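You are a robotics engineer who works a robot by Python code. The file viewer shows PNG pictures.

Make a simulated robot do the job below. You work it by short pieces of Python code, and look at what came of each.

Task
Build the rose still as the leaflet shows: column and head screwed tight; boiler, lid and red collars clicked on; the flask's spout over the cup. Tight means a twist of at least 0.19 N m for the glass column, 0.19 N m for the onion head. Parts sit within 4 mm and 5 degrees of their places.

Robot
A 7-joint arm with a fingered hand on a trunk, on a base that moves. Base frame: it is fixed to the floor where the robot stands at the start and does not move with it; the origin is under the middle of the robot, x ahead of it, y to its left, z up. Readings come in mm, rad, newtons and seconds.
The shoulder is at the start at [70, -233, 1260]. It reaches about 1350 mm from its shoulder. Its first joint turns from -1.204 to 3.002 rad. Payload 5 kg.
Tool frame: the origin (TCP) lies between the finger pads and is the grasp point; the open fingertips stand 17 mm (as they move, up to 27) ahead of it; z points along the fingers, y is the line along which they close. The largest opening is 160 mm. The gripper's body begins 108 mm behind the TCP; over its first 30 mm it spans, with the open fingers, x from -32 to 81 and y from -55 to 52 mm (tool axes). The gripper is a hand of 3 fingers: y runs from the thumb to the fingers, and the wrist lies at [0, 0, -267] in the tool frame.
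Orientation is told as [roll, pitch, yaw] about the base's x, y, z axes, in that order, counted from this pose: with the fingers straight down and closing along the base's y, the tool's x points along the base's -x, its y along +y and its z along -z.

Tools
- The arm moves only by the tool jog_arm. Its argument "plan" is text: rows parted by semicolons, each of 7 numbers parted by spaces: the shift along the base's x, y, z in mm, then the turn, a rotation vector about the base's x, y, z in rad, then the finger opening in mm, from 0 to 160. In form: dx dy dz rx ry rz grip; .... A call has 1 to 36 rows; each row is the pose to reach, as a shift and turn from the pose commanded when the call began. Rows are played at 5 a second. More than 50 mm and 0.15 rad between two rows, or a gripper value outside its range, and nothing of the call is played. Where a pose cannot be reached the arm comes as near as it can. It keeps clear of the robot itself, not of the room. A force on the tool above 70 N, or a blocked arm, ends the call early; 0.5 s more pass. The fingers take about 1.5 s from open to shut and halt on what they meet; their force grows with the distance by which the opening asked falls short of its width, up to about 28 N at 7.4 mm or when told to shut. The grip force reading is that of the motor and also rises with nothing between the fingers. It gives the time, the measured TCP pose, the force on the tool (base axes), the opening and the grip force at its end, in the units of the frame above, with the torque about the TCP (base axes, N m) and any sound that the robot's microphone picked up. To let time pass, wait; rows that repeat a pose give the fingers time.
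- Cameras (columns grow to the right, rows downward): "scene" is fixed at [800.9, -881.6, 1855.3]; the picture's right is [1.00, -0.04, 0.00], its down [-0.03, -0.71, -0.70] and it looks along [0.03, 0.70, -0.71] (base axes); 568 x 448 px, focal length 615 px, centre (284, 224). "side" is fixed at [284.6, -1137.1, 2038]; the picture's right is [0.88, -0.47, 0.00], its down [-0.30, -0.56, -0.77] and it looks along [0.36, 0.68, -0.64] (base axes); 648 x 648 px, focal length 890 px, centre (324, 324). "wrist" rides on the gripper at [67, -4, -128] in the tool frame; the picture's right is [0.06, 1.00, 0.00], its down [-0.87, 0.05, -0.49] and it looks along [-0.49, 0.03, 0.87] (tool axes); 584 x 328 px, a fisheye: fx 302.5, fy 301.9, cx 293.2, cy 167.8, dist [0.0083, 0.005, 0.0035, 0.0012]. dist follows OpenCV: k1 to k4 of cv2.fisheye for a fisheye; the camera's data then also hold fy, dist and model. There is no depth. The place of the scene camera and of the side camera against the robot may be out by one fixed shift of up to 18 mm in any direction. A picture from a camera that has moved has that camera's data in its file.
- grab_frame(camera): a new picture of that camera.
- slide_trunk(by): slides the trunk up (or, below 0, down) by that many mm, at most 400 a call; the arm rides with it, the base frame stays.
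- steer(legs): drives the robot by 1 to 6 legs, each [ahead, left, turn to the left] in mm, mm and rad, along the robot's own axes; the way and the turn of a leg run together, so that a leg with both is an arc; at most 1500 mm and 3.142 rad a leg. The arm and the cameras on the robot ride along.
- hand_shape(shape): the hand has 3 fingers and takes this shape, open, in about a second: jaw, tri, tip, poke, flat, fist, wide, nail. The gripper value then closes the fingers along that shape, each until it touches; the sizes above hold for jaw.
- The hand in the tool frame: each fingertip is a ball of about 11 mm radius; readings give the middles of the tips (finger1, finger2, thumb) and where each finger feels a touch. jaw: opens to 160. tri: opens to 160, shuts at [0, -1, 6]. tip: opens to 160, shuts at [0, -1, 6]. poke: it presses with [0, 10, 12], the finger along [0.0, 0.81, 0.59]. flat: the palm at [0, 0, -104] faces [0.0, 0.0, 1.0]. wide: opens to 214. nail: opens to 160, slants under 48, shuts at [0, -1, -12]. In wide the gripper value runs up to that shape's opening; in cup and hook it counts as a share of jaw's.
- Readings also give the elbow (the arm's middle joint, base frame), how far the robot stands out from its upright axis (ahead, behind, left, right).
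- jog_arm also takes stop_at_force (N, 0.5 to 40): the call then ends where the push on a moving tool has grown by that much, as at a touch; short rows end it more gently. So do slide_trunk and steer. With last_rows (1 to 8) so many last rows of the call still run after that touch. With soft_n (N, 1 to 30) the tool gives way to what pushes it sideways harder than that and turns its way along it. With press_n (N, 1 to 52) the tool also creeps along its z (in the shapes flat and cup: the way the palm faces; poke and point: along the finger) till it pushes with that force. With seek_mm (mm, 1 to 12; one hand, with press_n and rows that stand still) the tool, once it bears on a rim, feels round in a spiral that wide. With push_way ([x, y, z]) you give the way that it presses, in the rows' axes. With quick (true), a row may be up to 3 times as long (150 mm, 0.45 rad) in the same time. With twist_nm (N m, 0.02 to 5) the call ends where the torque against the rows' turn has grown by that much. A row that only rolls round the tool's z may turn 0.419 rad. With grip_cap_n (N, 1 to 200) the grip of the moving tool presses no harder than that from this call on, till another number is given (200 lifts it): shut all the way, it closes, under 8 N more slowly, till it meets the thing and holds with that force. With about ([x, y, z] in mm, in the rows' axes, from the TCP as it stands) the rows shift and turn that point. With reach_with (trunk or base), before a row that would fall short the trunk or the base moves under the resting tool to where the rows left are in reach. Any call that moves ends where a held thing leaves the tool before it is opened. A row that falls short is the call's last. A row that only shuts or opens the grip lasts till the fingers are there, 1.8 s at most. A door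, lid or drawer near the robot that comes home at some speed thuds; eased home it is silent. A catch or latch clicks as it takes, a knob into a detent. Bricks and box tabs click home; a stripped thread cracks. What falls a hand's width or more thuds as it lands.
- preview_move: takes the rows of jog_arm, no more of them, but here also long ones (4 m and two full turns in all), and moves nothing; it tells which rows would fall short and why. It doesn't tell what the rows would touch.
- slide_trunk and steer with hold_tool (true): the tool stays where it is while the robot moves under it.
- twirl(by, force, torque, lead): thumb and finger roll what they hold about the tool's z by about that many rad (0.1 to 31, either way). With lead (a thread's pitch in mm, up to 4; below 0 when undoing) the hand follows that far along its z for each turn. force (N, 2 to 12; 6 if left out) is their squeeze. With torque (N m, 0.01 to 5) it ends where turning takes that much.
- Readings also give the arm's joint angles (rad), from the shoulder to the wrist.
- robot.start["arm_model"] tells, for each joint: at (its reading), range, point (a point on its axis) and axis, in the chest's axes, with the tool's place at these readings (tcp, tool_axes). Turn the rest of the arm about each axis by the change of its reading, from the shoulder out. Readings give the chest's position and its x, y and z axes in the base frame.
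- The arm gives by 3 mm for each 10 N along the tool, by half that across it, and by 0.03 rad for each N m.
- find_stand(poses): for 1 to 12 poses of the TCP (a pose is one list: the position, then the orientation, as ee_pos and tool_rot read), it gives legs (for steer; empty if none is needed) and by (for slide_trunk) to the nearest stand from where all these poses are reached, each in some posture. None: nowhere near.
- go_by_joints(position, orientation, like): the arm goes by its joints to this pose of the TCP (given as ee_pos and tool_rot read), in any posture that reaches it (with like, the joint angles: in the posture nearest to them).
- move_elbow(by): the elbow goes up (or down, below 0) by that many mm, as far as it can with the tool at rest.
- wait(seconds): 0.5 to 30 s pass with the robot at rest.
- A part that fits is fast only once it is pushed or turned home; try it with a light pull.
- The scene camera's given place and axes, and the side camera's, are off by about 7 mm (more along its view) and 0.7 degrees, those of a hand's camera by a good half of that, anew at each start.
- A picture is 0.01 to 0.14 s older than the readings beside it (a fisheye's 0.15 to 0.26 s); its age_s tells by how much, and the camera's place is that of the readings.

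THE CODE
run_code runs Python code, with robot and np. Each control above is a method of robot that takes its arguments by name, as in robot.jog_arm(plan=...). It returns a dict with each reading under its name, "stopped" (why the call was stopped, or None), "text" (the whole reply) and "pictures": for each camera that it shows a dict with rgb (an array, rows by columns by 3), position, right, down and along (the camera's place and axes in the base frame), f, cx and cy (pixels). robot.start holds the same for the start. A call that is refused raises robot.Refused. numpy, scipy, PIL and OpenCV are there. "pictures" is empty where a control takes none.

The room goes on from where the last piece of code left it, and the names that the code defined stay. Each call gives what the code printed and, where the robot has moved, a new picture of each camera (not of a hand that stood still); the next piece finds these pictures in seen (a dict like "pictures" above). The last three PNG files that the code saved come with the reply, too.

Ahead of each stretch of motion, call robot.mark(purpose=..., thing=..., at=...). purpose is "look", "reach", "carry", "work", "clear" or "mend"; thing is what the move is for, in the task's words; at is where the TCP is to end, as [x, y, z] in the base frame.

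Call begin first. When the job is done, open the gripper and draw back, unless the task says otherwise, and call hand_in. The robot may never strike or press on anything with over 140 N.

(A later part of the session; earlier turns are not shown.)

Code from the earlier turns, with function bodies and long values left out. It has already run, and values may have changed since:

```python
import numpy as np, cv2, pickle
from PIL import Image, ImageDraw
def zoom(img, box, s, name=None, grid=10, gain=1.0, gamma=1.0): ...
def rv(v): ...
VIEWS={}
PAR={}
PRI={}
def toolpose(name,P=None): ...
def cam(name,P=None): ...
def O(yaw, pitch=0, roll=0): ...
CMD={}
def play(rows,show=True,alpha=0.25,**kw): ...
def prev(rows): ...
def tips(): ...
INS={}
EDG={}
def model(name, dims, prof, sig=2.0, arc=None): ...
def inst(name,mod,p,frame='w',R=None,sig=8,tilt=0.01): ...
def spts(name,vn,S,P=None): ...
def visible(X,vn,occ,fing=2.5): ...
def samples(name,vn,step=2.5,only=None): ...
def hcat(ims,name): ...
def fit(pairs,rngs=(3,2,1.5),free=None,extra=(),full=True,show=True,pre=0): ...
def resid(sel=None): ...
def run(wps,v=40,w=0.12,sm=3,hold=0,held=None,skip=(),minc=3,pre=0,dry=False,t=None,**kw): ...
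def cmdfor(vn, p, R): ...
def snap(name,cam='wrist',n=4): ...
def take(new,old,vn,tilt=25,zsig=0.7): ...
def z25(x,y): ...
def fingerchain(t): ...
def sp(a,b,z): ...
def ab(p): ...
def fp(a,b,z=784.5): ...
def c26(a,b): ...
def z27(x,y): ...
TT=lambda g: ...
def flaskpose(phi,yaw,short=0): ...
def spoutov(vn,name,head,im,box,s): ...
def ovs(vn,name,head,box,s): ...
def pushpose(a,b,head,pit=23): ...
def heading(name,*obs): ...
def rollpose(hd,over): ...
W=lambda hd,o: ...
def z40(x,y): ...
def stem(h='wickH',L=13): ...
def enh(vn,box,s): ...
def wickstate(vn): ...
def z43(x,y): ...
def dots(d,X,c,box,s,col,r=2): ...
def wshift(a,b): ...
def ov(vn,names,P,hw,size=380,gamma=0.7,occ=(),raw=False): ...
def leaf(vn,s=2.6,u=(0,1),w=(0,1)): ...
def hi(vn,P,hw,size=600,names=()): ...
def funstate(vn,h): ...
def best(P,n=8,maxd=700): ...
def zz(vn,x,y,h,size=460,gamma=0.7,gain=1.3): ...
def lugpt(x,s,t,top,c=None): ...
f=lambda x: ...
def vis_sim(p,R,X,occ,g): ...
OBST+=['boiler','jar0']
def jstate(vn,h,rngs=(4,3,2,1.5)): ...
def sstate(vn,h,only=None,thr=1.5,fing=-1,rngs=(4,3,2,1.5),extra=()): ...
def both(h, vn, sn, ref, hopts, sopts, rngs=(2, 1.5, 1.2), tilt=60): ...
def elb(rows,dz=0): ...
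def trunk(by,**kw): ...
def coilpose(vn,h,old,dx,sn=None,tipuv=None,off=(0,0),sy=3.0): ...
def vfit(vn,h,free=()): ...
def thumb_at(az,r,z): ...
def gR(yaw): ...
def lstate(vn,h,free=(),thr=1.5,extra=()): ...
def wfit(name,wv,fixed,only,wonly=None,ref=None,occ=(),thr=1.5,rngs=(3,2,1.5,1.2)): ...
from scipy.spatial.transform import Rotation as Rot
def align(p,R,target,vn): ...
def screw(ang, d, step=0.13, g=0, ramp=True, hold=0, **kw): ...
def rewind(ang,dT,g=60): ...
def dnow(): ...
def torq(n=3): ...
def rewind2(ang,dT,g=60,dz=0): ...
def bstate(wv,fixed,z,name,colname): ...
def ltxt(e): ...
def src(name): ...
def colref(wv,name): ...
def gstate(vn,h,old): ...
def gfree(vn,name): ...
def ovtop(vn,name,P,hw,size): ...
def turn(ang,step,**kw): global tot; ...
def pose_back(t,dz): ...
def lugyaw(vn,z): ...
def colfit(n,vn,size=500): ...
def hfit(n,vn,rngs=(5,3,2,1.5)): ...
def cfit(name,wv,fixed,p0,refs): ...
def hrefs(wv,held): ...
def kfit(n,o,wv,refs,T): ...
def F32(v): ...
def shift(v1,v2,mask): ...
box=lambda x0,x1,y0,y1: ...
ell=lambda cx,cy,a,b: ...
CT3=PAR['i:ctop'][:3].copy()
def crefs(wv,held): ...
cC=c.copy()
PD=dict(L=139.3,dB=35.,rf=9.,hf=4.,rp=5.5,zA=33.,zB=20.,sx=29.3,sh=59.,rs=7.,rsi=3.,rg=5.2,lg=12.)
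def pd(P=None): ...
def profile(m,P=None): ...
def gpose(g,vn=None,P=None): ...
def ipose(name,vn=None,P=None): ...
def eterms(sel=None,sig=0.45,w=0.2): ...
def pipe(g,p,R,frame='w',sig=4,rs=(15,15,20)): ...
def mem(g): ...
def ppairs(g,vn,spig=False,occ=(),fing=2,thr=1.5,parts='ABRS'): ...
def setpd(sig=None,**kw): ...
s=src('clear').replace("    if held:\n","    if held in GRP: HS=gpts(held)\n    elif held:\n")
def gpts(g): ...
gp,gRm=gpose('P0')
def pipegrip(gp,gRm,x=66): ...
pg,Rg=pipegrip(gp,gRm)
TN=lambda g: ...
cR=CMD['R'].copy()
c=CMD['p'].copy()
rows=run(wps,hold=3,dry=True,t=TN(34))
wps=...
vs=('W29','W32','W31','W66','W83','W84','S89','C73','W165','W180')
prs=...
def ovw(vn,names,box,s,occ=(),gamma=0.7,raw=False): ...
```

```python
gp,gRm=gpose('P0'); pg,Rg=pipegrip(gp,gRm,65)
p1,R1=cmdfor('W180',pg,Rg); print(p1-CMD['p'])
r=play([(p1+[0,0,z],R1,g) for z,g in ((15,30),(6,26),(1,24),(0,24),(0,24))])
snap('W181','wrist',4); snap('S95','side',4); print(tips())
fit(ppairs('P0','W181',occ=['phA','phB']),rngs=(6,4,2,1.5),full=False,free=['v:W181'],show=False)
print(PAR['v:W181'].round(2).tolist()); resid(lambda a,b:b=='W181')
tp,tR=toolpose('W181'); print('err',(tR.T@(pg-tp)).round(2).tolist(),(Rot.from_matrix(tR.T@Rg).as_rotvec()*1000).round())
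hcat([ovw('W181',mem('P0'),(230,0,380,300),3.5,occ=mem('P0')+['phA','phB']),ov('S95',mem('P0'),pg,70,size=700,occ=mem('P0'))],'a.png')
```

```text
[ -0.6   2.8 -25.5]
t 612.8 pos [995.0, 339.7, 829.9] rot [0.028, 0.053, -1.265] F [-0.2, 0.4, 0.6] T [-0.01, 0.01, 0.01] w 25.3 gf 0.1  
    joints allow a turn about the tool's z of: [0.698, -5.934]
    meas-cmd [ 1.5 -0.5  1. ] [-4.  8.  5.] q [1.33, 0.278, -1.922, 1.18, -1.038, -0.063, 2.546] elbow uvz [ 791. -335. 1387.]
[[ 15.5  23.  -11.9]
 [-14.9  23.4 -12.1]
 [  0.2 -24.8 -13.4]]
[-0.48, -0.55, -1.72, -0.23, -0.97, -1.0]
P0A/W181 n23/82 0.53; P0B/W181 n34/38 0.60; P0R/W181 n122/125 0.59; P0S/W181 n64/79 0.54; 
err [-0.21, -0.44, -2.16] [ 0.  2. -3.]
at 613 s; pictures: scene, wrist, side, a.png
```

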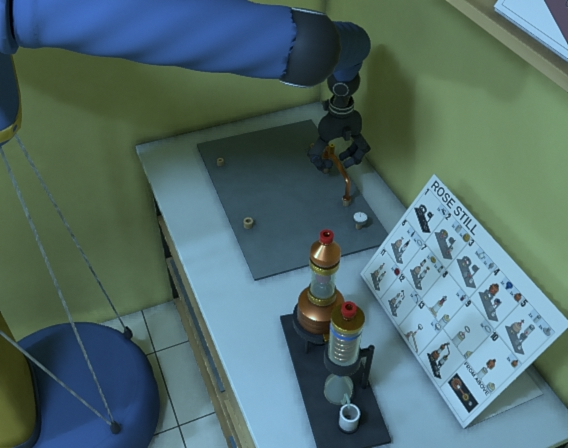

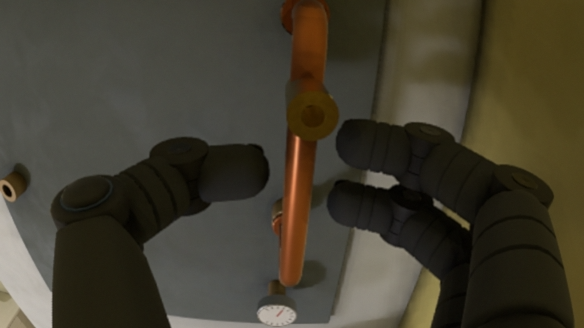

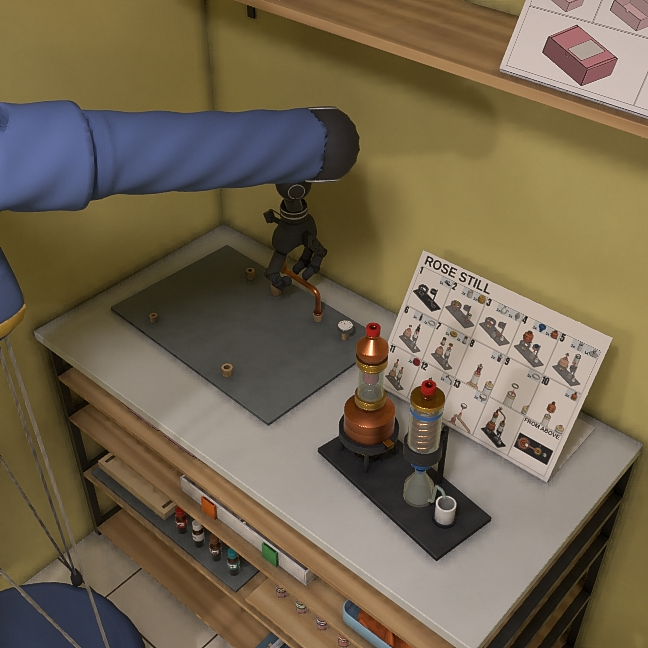

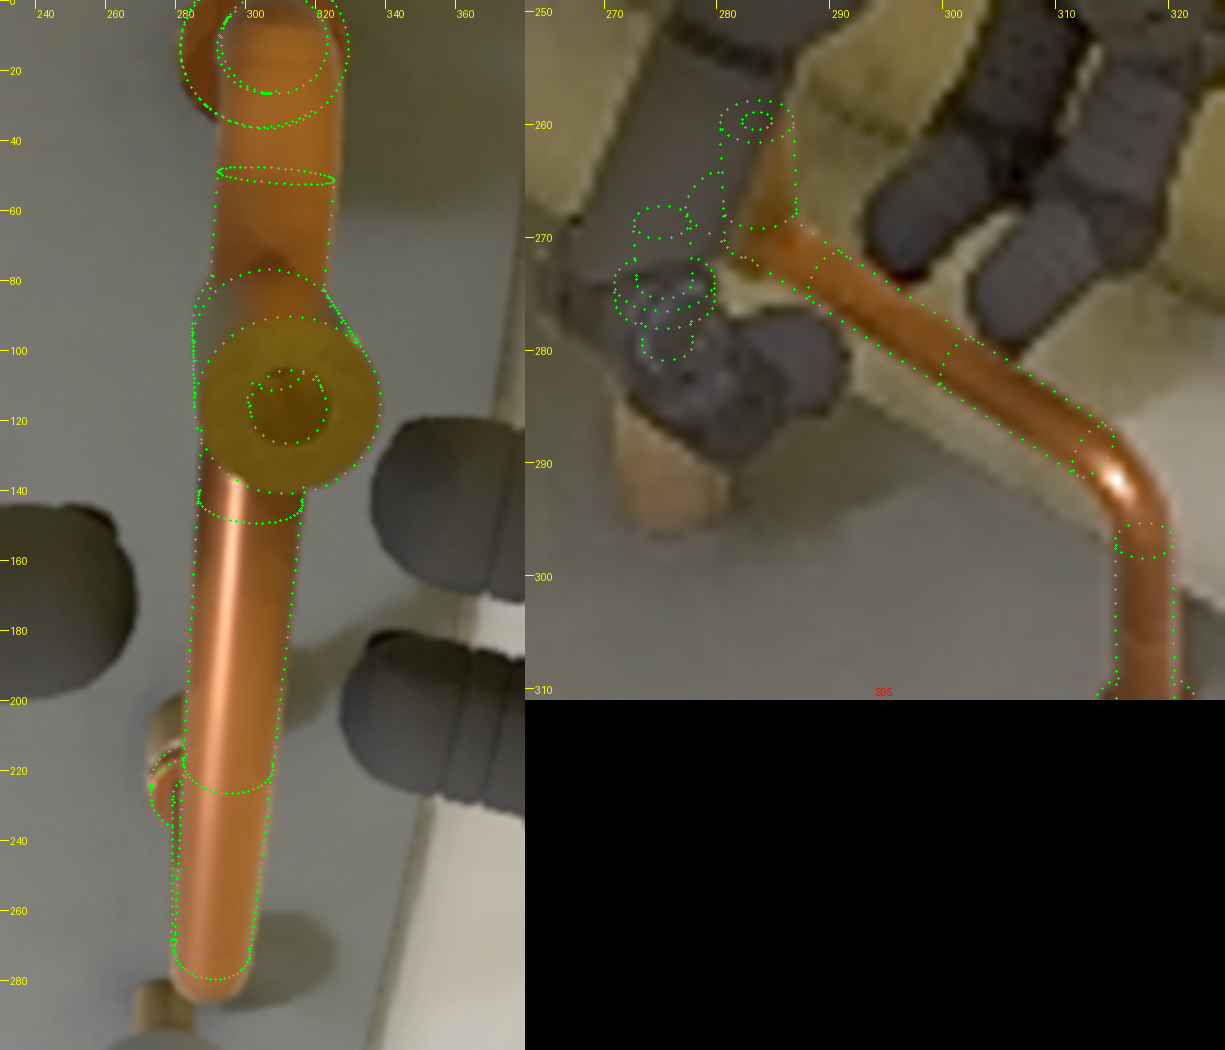

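```python
c=CMD['p']+CMD['R']@np.array([0,-0.3,-0.3]); cR=CMD['R'].copy()
r=play([(c,cR,20),(c,cR,0)],grip_cap_n=8); print(tips())
snap('W182','wrist',4)
def ptake(new,old,vn,sig=2,rs=(20,10,10)):
    tp,tR=toolpose(vn); p,R=gpose(old,vn); pipe(new,tR.T@(p-tp),tR.T@R,frame='t',sig=sig,rs=rs)
def pinfo(g,vn):
    p,R=gpose(g,vn); pB=ipose(g+'B',vn)[0]; print(g,'A',p.round(2).tolist(),'B',pB.round(2).tolist(),'yaw %.2f'%np.degrees(np.arctan2(R[1,0],R[0,0])),'roll %.1f pitch %.1f'%(R[2,1]*1000,R[2,0]*1000),'par',PAR['g:'+g].round(2).tolist())
ptake('H1','P0','W181')
fit(ppairs('H1','W182',fing=1),rngs=(4,3,2,1.5),full=False,free=['g:H1'],show=False); pinfo('H1','W182'); resid(lambda a,b:b=='W182')
hcat([ovw('W182',mem('H1'),(230,0,380,300),3.5,occ=mem('H1'))],'a.png')
```

```text
t 614.9 pos [992.9, 338.6, 830.0] rot [0.028, 0.053, -1.265] F [0.0, 0.7, -0.9] T [-0.02, -0.03, 0.04] w 9.6 gf 8.4  
    touch: [[14.8, 4.7, -12.7], [-14.5, 5.3, -11.1], [-0.1, -7.0, -13.4]] | joints allow a turn about the tool's z of: [0.698, -5.934]
    meas-cmd [-0.3 -1.5  0.8] [-4.  8.  5.] q [1.33, 0.279, -1.922, 1.183, -1.038, -0.065, 2.548] elbow uvz [ 789. -336. 1390.]
[[ 14.8  14.2 -12.1]
 [-15.8  13.7 -12.1]
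 [ -0.2 -17.1 -13.8]]
H1 A [972.53, 399.35, 815.19] B [1014.13, 266.08, 781.65] yaw -72.68 roll 0.8 pitch 5.0 par [63.4, -2.14, 18.15, -0.36, -5.41, -5.76]
H1A/W182 n23/83 0.38; H1B/W182 n33/38 0.68; H1R/W182 n94/98 0.56; H1S/W182 n66/79 0.58;
at 615 s; pictures: scene, wrist, side, a.png
```

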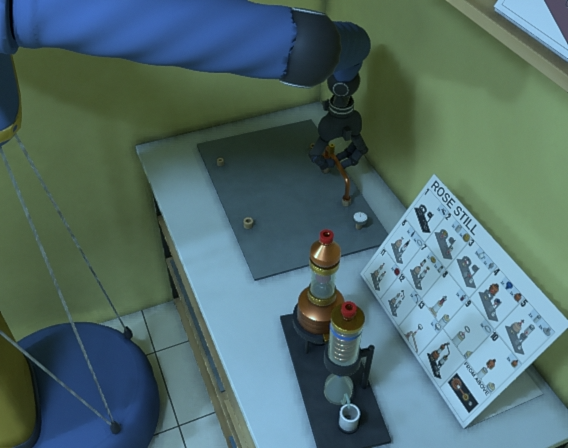

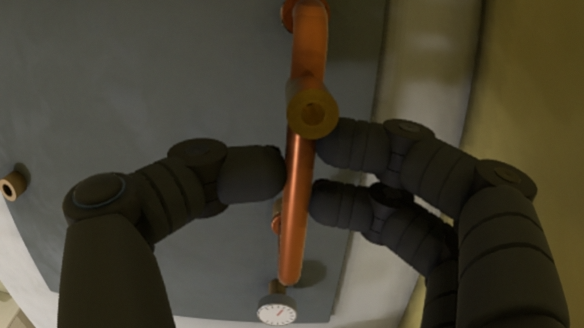

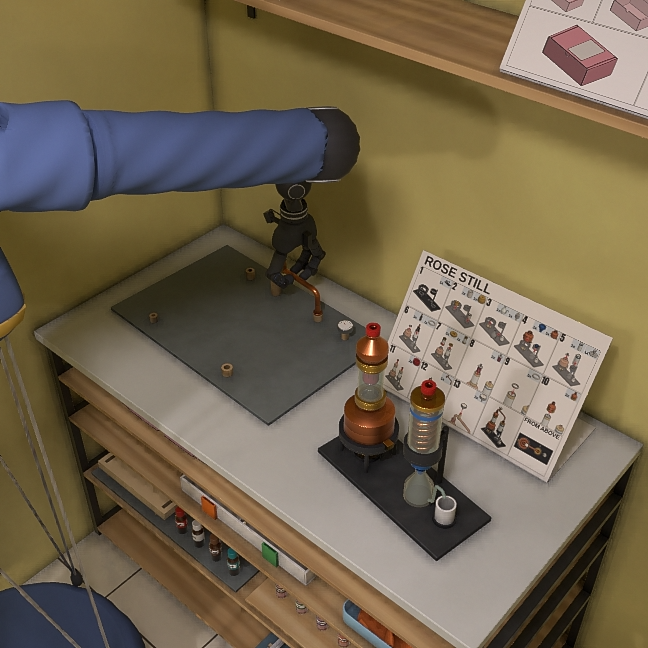

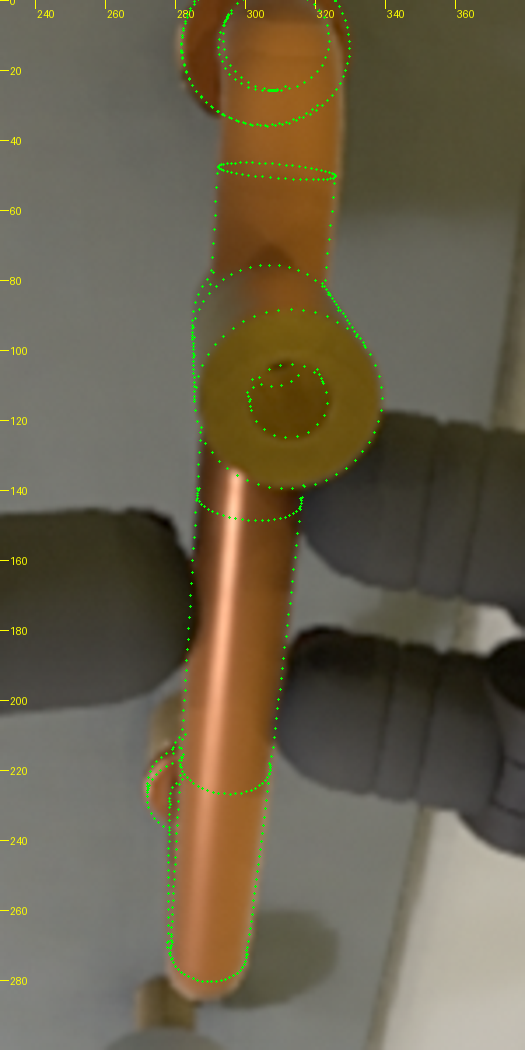

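```python
for n in mem('P0'): OBST.remove(n)
c=CMD['p'].copy(); cR=CMD['R'].copy()
robot.mark(purpose='carry',thing='swan-neck pipe',at=[923,-204,1091])
r=play([(c+[0,0,z],cR,0) for z in (2,5,9,13,17,22,27,32,32,32)],stop_at_force=5); print(tips())
snap('W183','wrist',4); snap('S96','side',6); snap('C76','scene',4)
ptake('H2','H1','W182',rs=(40,15,10))
fit(ppairs('H2','W183',fing=1),rngs=(4,3,2,1.5),full=False,free=['g:H2'],show=False); pinfo('H2','W183'); resid(lambda a,b:b=='W183')
p,R=gpose('H2','W183'); pipe('W2',p,R)
pB=ipose('W2B')[0]
hcat([ovw('W183',mem('H2'),(230,0,380,300),2.2,occ=mem('H2')),ov('S96',mem('W2'),pB,35,size=660,occ=mem('W2')),ov('S96',[],pB,35,size=660,raw=True)],'a.png')
hcat([ov('C76',mem('W2'),pB,35,size=480,occ=mem('W2')),ov('C76',[],pB,35,size=480,raw=True),ov('S96',mem('W2'),p,45,size=480,occ=mem('W2')),ov('C76',mem('W2'),p,45,size=480,occ=mem('W2'))],'b.png')
```

```text
t 616.6 pos [994.1, 340.3, 847.4] rot [0.028, 0.053, -1.265] F [0.9, -1.0, 1.0] T [0.0, 0.0, 0.0] w 0.1 gf 5.6 STOP: stopped in row 7: the held thing left the tool; the commanded pose is now the measured one
    touch: [-, [-11.2, -1.2, -2.6], -] | joints allow a turn about the tool's z of: [0.524, -5.934] | stopped in row 7: the held thing left the tool; the commanded pose is now the measured one
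    meas-cmd [  0.9   0.2 -13.8] [-4.  8.  5.] q [1.344, 0.288, -1.906, 1.208, -1.061, -0.068, 2.559] elbow uvz [ 789. -341. 1398.]
[[ 15.    7.8 -12.2]
 [-14.8   5.8 -12.1]
 [  0.4  -9.4 -13.4]]
H2 A [973.25, 401.01, 830.02] B [1014.84, 267.67, 796.76] yaw -72.78 roll 7.1 pitch 7.0 par [63.08, -2.02, 20.11, 5.9, -1.98, -1.77]
H2A/W183 n13/80 0.57; H2B/W183 n19/38 0.77; H2R/W183 n44/78 0.62; H2S/W183 n18/79 0.86;
at 617 s; pictures: scene, wrist, side, a.png, b.png
```

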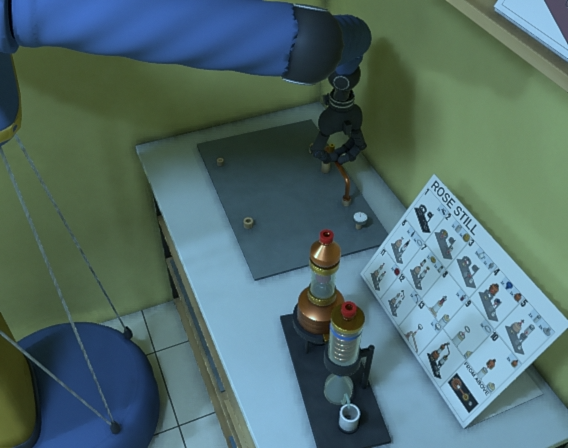

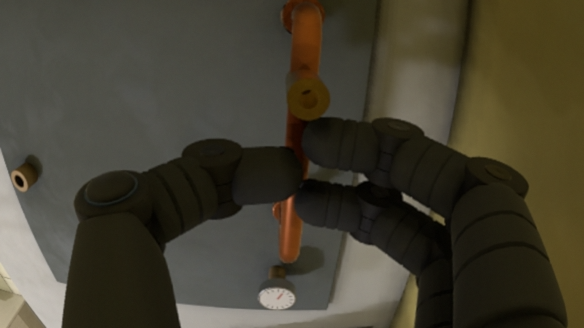

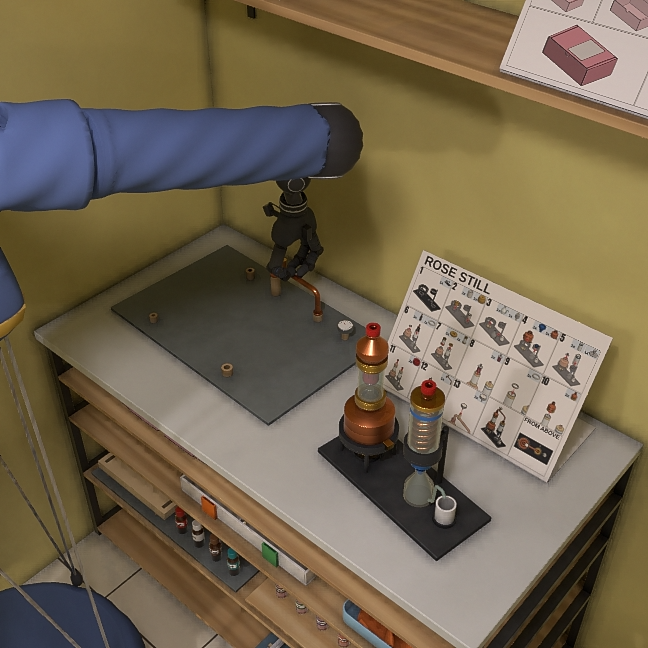

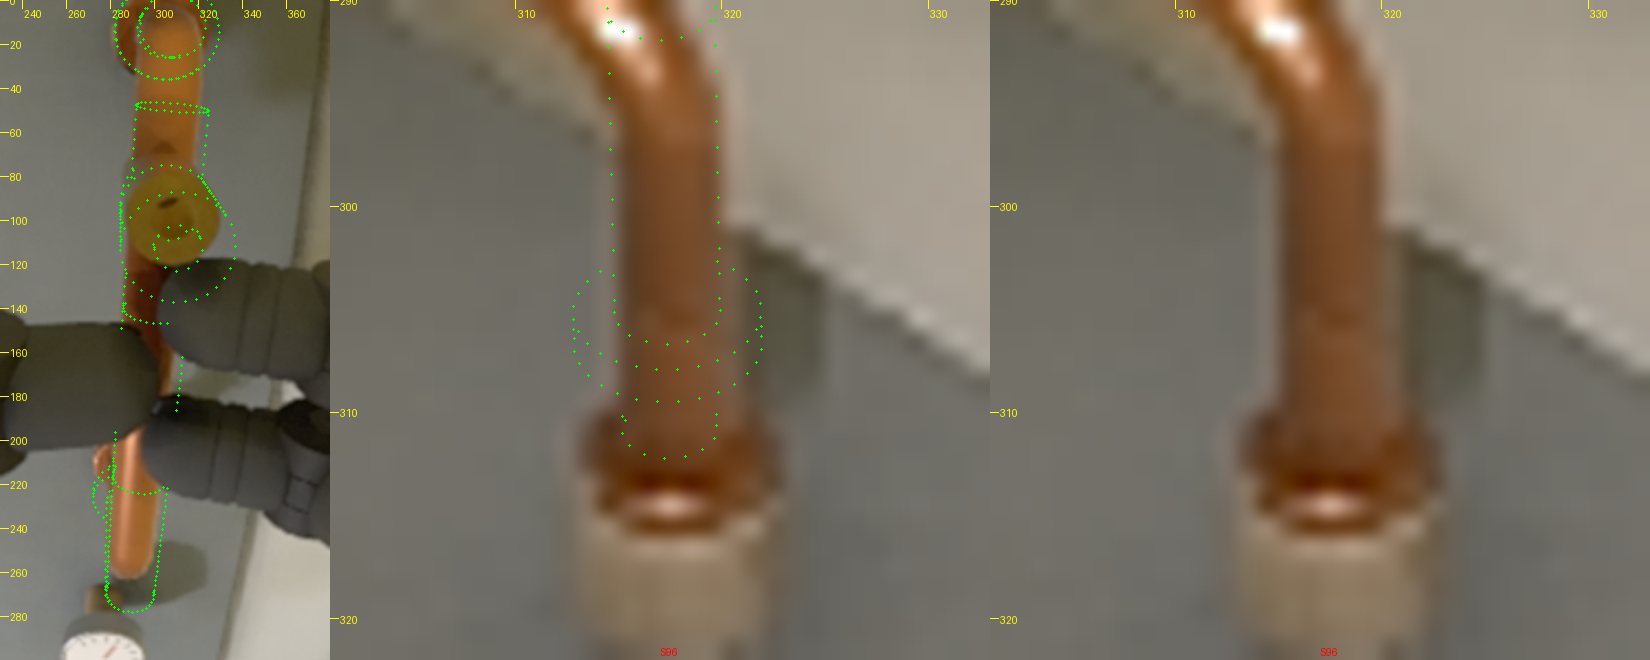

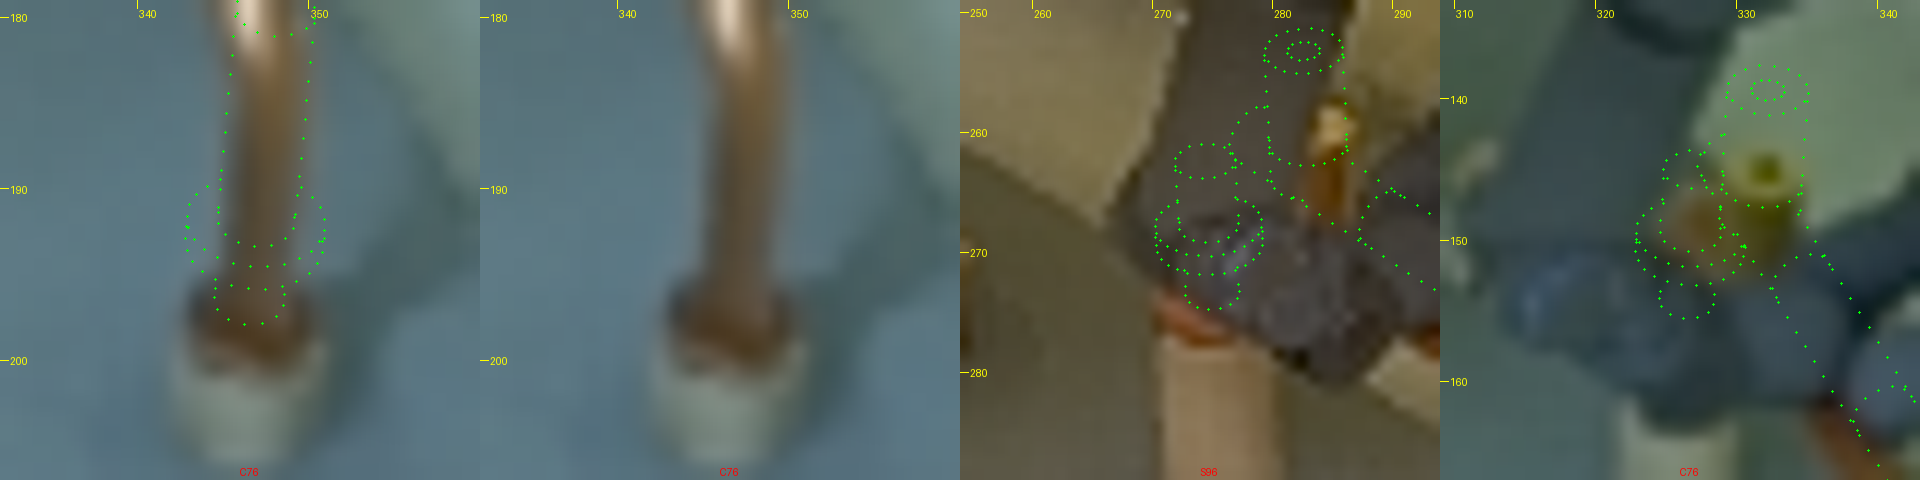

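```python
def pv(wv,g='P0',rngs=(8,6,4,2,1.5)):
    fit(ppairs(g,wv,occ=['phA','phB']),rngs=rngs,full=False,free=['v:'+wv],show=False)
    print(PAR['v:'+wv].round(2).tolist()); resid(lambda a,b:b==wv and a[:2]==g)
for e in [e for e in EDG if e[0][:2] in('H2','W2')]: del EDG[e]
pv('W183')
tp,tR=toolpose('W183'); print('tcp',tp.round(1),'pg',pg.round(1))
tgt=pg+Rg@np.array([0,-0.5,3.3])   # camera reads about 2 mm near; 1.3 mm deeper than level
p1,R1=cmdfor('W183',tgt,Rg); print(p1-CMD['p'])
robot.mark(purpose='mend',thing='swan-neck pipe',at=tgt.tolist())
c=CMD['p'].copy()
r=play([(c+[0,0,0.5],R1,26)]+[(p1+[0,0,z],R1,26) for z in (12,5,1,0,0)])
snap('W184','wrist',4); print(tips()); pv('W184')
tp,tR=toolpose('W184'); print('err',(tR.T@(tgt-tp)).round(2).tolist(),(Rot.from_matrix(tR.T@Rg).as_rotvec()*1000).round())
hcat([ovw('W184',mem('P0'),(230,0,380,300),2.5,occ=mem('P0')+['phA','phB']),ovw('W181',mem('P0'),(230,0,380,300),2.5,occ=mem('P0')+['phA','phB'])],'a.png')
```

```text
[0.13, -1.46, 0.2, 0.2, -0.13, 0.6]
P0A/W183 n25/78 0.47; P0B/W183 n24/26 0.68; P0R/W183 n52/57 0.48; P0S/W183 n56/70 0.52; 
tcp [994.  338.9 847. ] pg [993.9 338.5 830.3]
[ -0.5  -0.3 -20. ]
t 618.2 pos [991.1, 338.0, 827.1] rot [0.028, 0.053, -1.265] F [0.0, -0.1, 0.7] T [-0.01, -0.06, 0.05] w 24.7 gf 0.2  
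    joints allow a turn about the tool's z of: [0.698, -5.934]
    meas-cmd [-2.5 -2.  -0.3] [-1.  0. -1.] q [1.319, 0.281, -1.908, 1.182, -1.045, -0.077, 2.541] elbow uvz [ 785. -340. 1385.]
[[ 15.2  24.1 -12.4]
 [-14.2  23.4 -11.8]
 [ -0.2 -24.3 -12.8]]
[-0.28, 0.04, -0.68, -0.6, -1.09, 2.18]
P0A/W184 n25/80 0.50; P0B/W184 n37/41 0.59; P0R/W184 n123/127 0.63; P0S/W184 n69/80 0.59; 
err [-0.13, 1.61, -1.29] [0. 2. 1.]
at 618 s; pictures: scene, wrist, side, a.png
```

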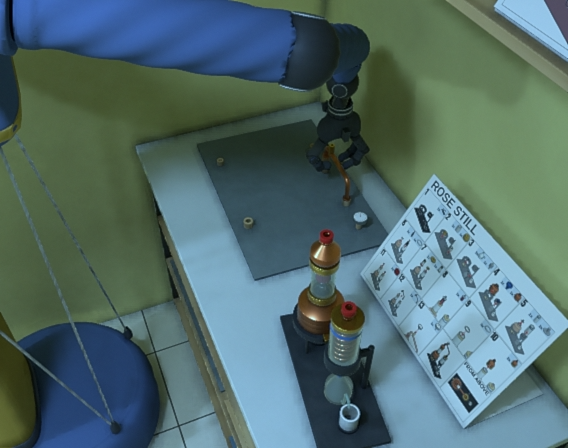

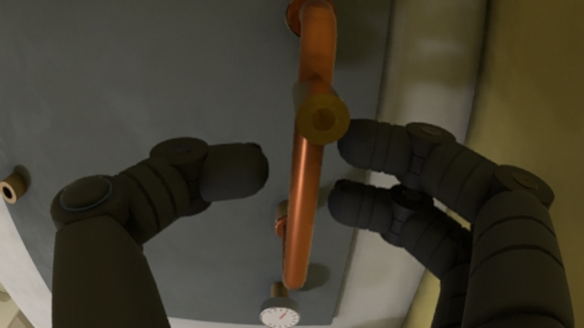

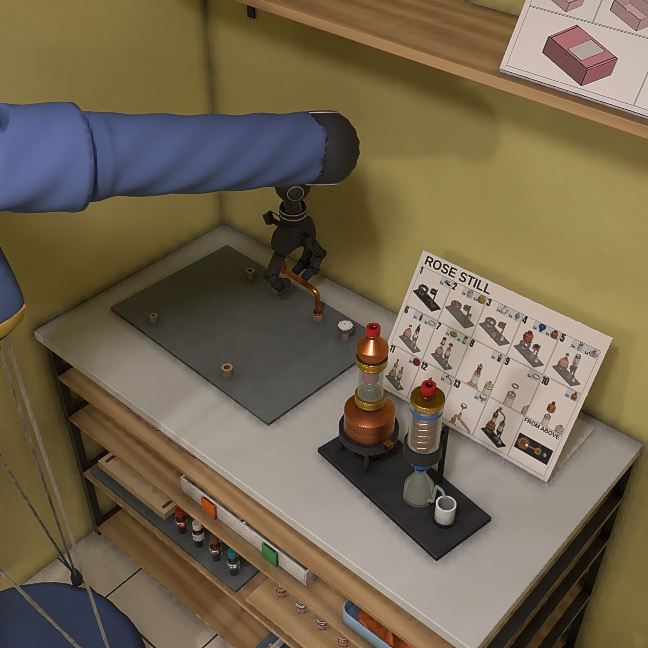

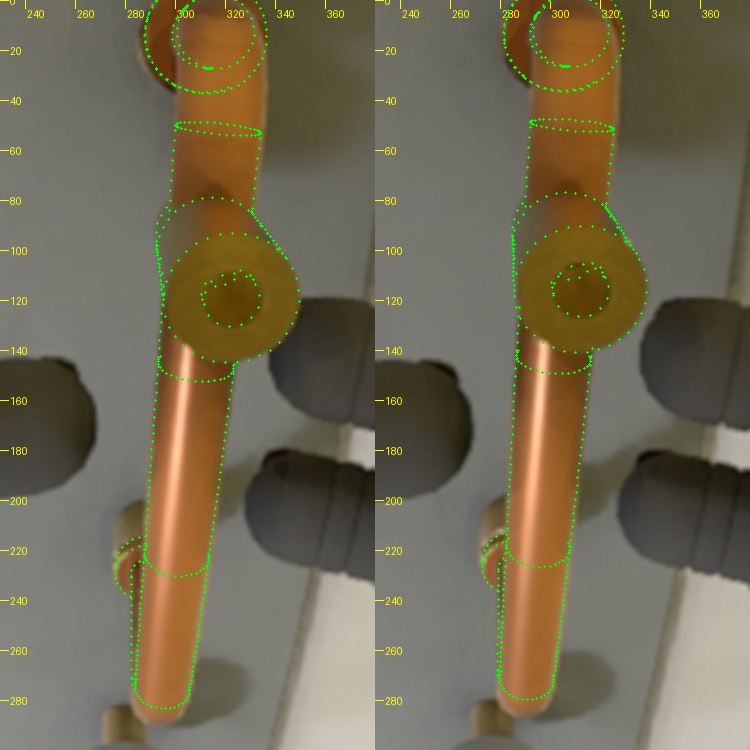

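```python
c=CMD['p']+CMD['R']@np.array([0,2.2,-0.6]); cR=CMD['R'].copy()
r=play([(c,cR,22),(c,cR,18),(c,cR,0)],grip_cap_n=18); print(tips())
snap('W185','wrist',4); pv('W185')
tp,tR=toolpose('W185'); print('err',(tR.T@(pg-tp)).round(2).tolist())
hcat([ovw('W185',mem('P0'),(230,0,380,300),2.5,occ=mem('P0')+['phA','phB']),ovw('W182',[],(230,0,380,300),2.5)],'a.png')
```

```text
t 620.1 pos [994.1, 340.3, 826.7] rot [0.028, 0.053, -1.265] F [-0.4, -0.4, -0.4] T [0.01, -0.02, 0.04] w 8.6 gf 18.1  
    mean force: [-0.07, -0.27, 0.15] | touch: [[15.2, 5.8, -15.2], [-15.0, 5.8, -15.0], [0.6, -6.9, -15.8]] | joints allow a turn about the tool's z of: [0.698, -5.934]
    meas-cmd [-1.5 -0.3 -1.4] [-1.  0. -1.] q [1.319, 0.278, -1.908, 1.175, -1.045, -0.073, 2.536] elbow uvz [ 788. -336. 1385.]
[[ 15.   13.  -13. ]
 [-15.5  12.8 -13. ]
 [ -0.3 -15.7 -15.6]]
[-0.54, -1.1, -1.87, 0.37, -2.51, 2.73]
P0A/W185 n6/83 0.85; P0B/W185 n32/40 0.48; P0R/W185 n90/93 0.65; P0S/W185 n59/82 0.75; 
err [-0.58, 0.08, -5.26]
at 620 s; pictures: scene, wrist, side, a.png
```

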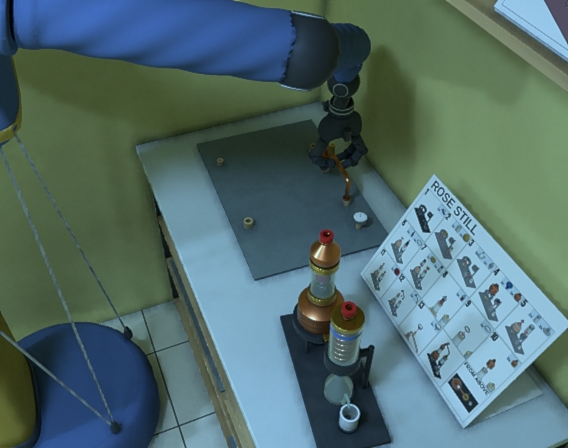

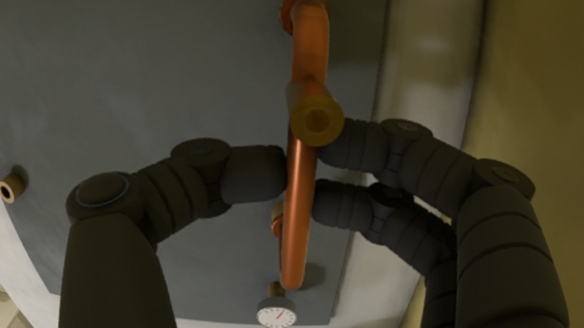

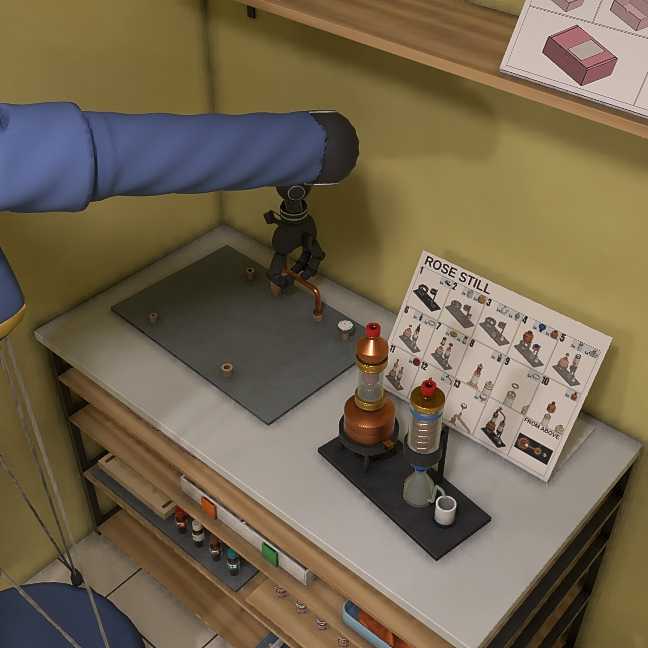

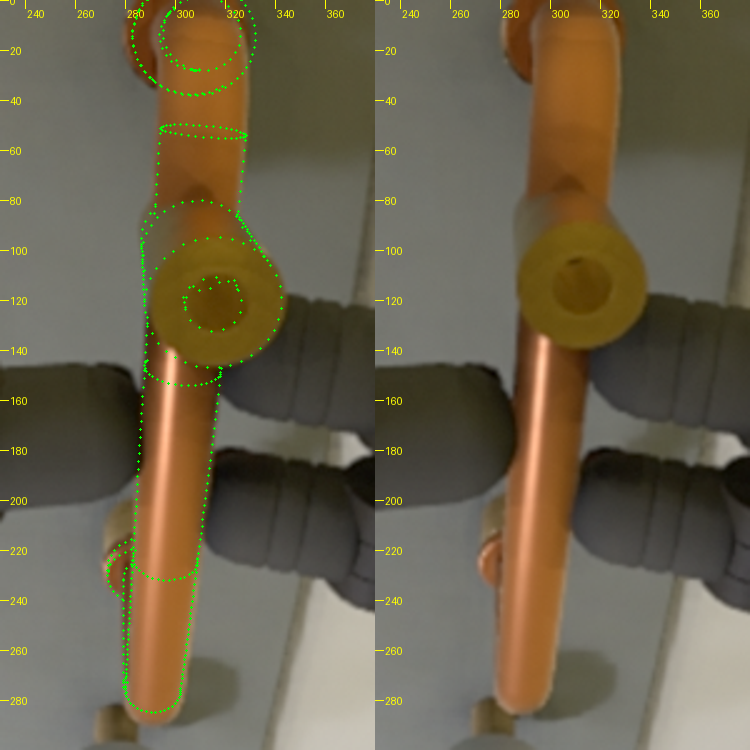

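```python
c=CMD['p'].copy(); cR=CMD['R'].copy()
robot.mark(purpose='carry',thing='swan-neck pipe',at=[923,-204,1088])
ptake('H2','P0','W185',rs=(60,15,10))
fit(ppairs('H2','W185',fing=1),rngs=(5,4,3,2,1.5),full=False,free=['g:H2'],show=False); pinfo('H2','W185')
r=play([(c+[0,0,z],cR,0) for z in (1.5,3.5,6,8,8,8)],stop_at_force=6); print(tips())
snap('W186','wrist',4); snap('S97','side',4)
ptake('H3','H2','W185',rs=(60,25,15))
fit(ppairs('H3','W186',fing=1),rngs=(5,4,3,2,1.5),full=False,free=['g:H3'],show=False); pinfo('H3','W186'); resid(lambda a,b:b=='W186')
p,R=gpose('H3','W186'); pipe('W2',p,R); pB=ipose('W2B')[0]
hcat([ovw('W186',mem('H3'),(230,0,380,300),2.2,occ=mem('H3')),ov('S97',mem('W2'),pB,35,size=660,occ=mem('W2')),ov('S97',[],pB,35,size=660,raw=True)],'a.png')
```

```text
H2 A [972.15, 399.83, 813.44] B [1014.38, 267.28, 777.91] yaw -72.04 roll -20.5 pitch -9.3 par [63.48, -2.65, 14.92, -22.75, 9.59, 6.68]
t 621.5 pos [993.5, 339.9, 835.6] rot [0.031, 0.052, -1.267] F [0.1, -0.4, -1.4] T [-0.01, 0.01, 0.01] w 8.1 gf 17.7  
    mean force: [0.24, -0.06, -1.18] | touch: [[15.1, 5.5, -15.4], [-14.8, 5.9, -15.1], [-0.1, -6.1, -16.5]] | joints allow a turn about the tool's z of: [0.698, -5.934]
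    meas-cmd [-2.1 -0.7 -0.5] [-1. -3. -3.] q [1.328, 0.283, -1.901, 1.187, -1.056, -0.075, 2.543] elbow uvz [ 787. -340. 1387.]
[[ 15.   13.  -13. ]
 [-15.2  13.7 -12.8]
 [  0.2 -14.6 -13. ]]
H3 A [973.25, 400.77, 824.88] B [1014.96, 268.05, 789.37] yaw -72.29 roll -18.4 pitch -9.2 par [63.49, -2.3, 14.26, 2.24, 0.35, -0.02]
H3A/W186 n18/72 0.73; H3B/W186 n38/41 0.56; H3R/W186 n94/102 0.60; H3S/W186 n69/82 0.54;
at 622 s; pictures: scene, wrist, side, a.png
```

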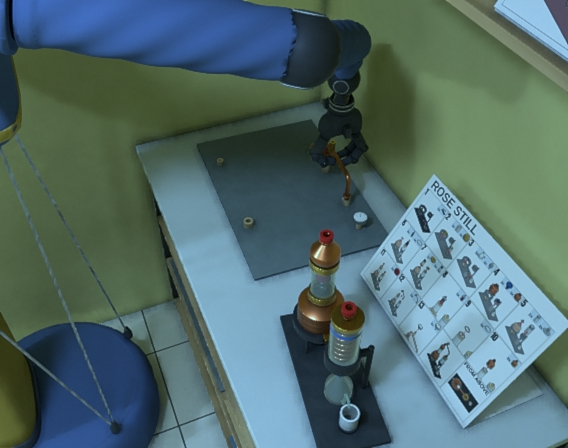

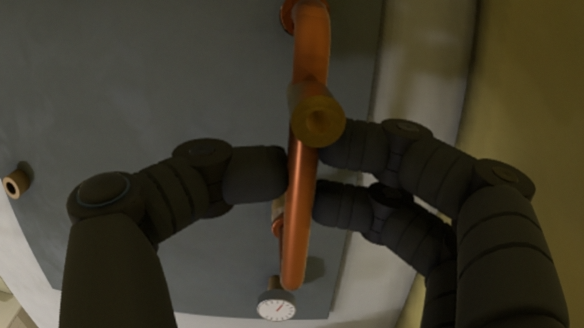

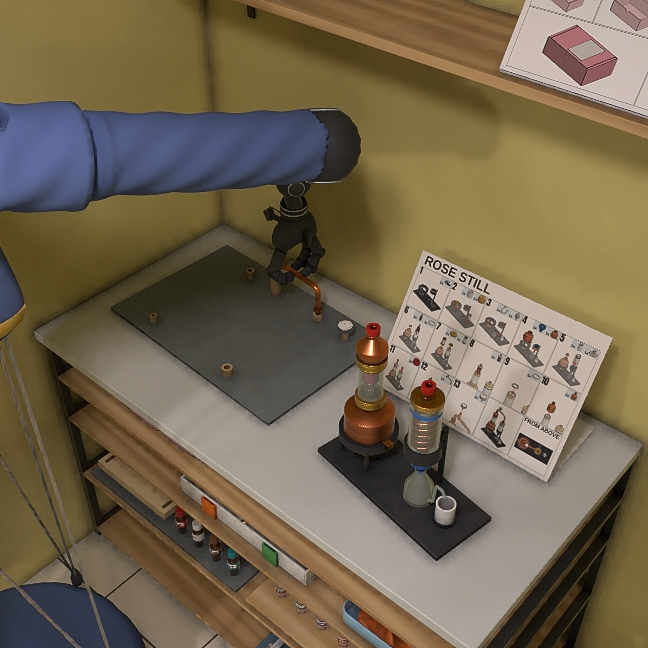

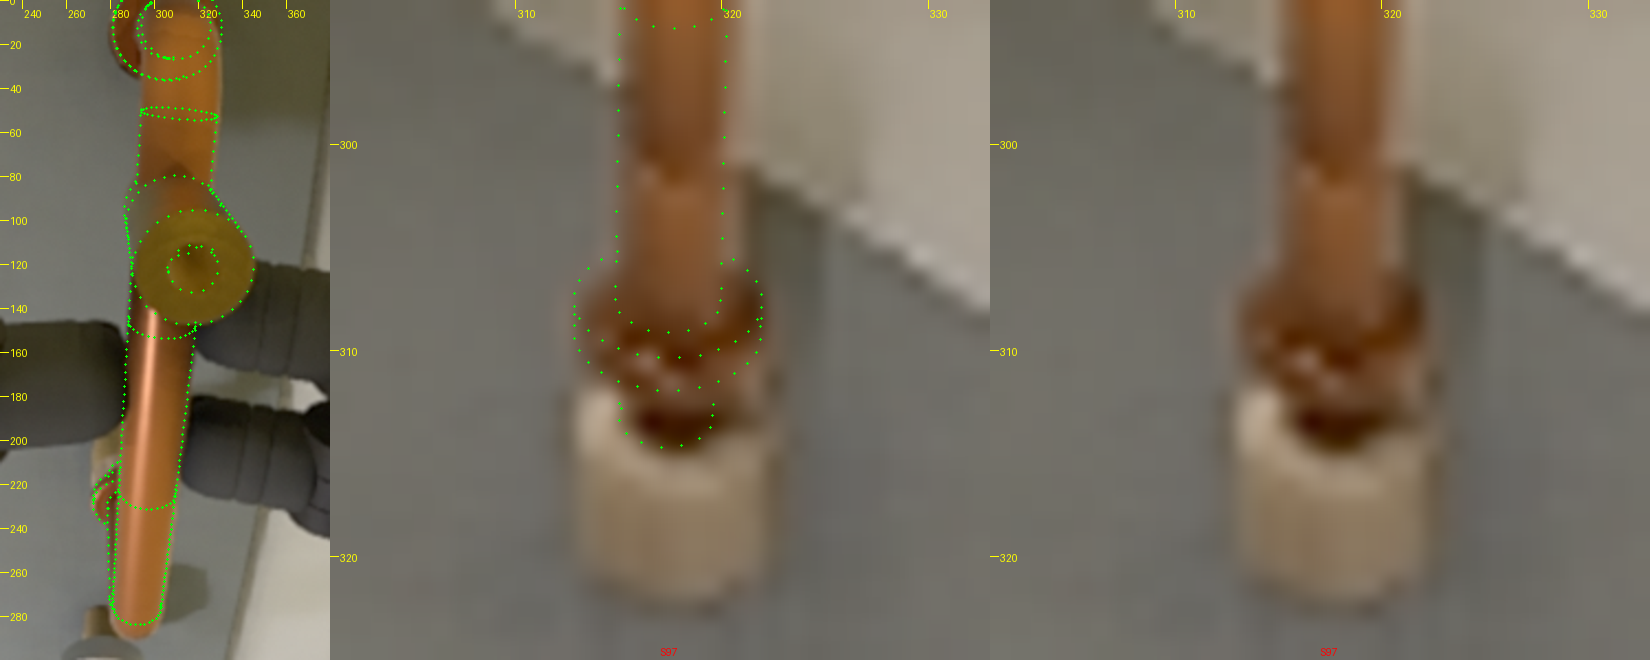

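```python
c=CMD['p'].copy(); cR=CMD['R'].copy()
r=play([(c+[0,0,z],cR,0) for z in (3,7,12,18,25,32,32,32)],stop_at_force=6); print(tips())
snap('W187','wrist',4); snap('S98','side',6); snap('C77','scene',4)
ptake('H4','H3','W186',rs=(60,25,15))
fit(ppairs('H4','W187',fing=1),rngs=(5,4,3,2,1.5),full=False,free=['g:H4'],show=False); pinfo('H4','W187'); resid(lambda a,b:b=='W187')
Y,X=np.mgrid[:328,:584]
for k,m in {'socket':ell(317,121,33,33)&~box(322,400,118,170),'A flange':box(275,300,0,40),'bend B':box(275,312,270,295),'thumb':box(230,290,140,152)}.items(): print(k,shift('W185','W186',m),shift('W186','W187',m))
p,R=gpose('H4','W187'); pipe('W2',p,R); pB=ipose('W2B')[0]
hcat([ovw('W187',mem('H4'),(230,0,380,300),2.2,occ=mem('H4')),ov('S98',mem('W2'),pB,35,size=660,occ=mem('W2')),ov('S98',[],pB,35,size=660,raw=True)],'a.png')
hcat([ov('C77',mem('W2'),pB,35,size=480,occ=mem('W2')),ov('C77',[],pB,35,size=480,raw=True),ov('S98',mem('W2'),p,45,size=480,occ=mem('W2')),ov('C77',mem('W2'),p,45,size=480,occ=mem('W2'))],'b.png')
```

```text
t 623.5 pos [996.2, 339.8, 866.0] rot [0.03, 0.052, -1.265] F [0.0, -0.7, -1.0] T [0.02, -0.02, 0.02] w 8.1 gf 17.9  
    mean force: [0.32, 0.47, -0.24] | touch: [[15.5, 6.3, -15.0], [-14.7, 6.2, -14.8], [-0.2, -6.6, -16.0]] | joints allow a turn about the tool's z of: [0.524, -5.934]
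    meas-cmd [ 0.6 -0.8 -2.1] [-1. -2. -1.] q [1.37, 0.3, -1.899, 1.237, -1.082, -0.063, 2.574] elbow uvz [ 790. -348. 1410.]
[[ 15.   13.  -13. ]
 [-15.2  13.7 -12.8]
 [  0.2 -14.6 -13. ]]
H4 A [975.21, 400.83, 855.72] B [1016.75, 268.29, 819.34] yaw -72.23 roll -26.3 pitch -15.5 par [63.72, -2.4, 13.89, -7.28, 4.68, -1.21]
H4A/W187 n18/69 0.61; H4B/W187 n36/42 0.66; H4R/W187 n98/101 0.68; H4S/W187 n67/82 0.55; 
socket ([0.91, 0.94, 1.06], 4.2) ([0.1, 0.63, 1.01], 5.0)
A flange ([0.87, 0.74, 1.05], 2.9) ([0.0, 0.0, 1.0], 8.9)
bend B ([0.43, -2.7, 0.96], 10.7) ([2.08, -21.98, 0.88], 14.0)
thumb ([1.06, 0.29, 1.04], 2.4) ([0.1, 0.03, 0.97], 1.1)
at 624 s; pictures: scene, wrist, side, a.png, b.png
```

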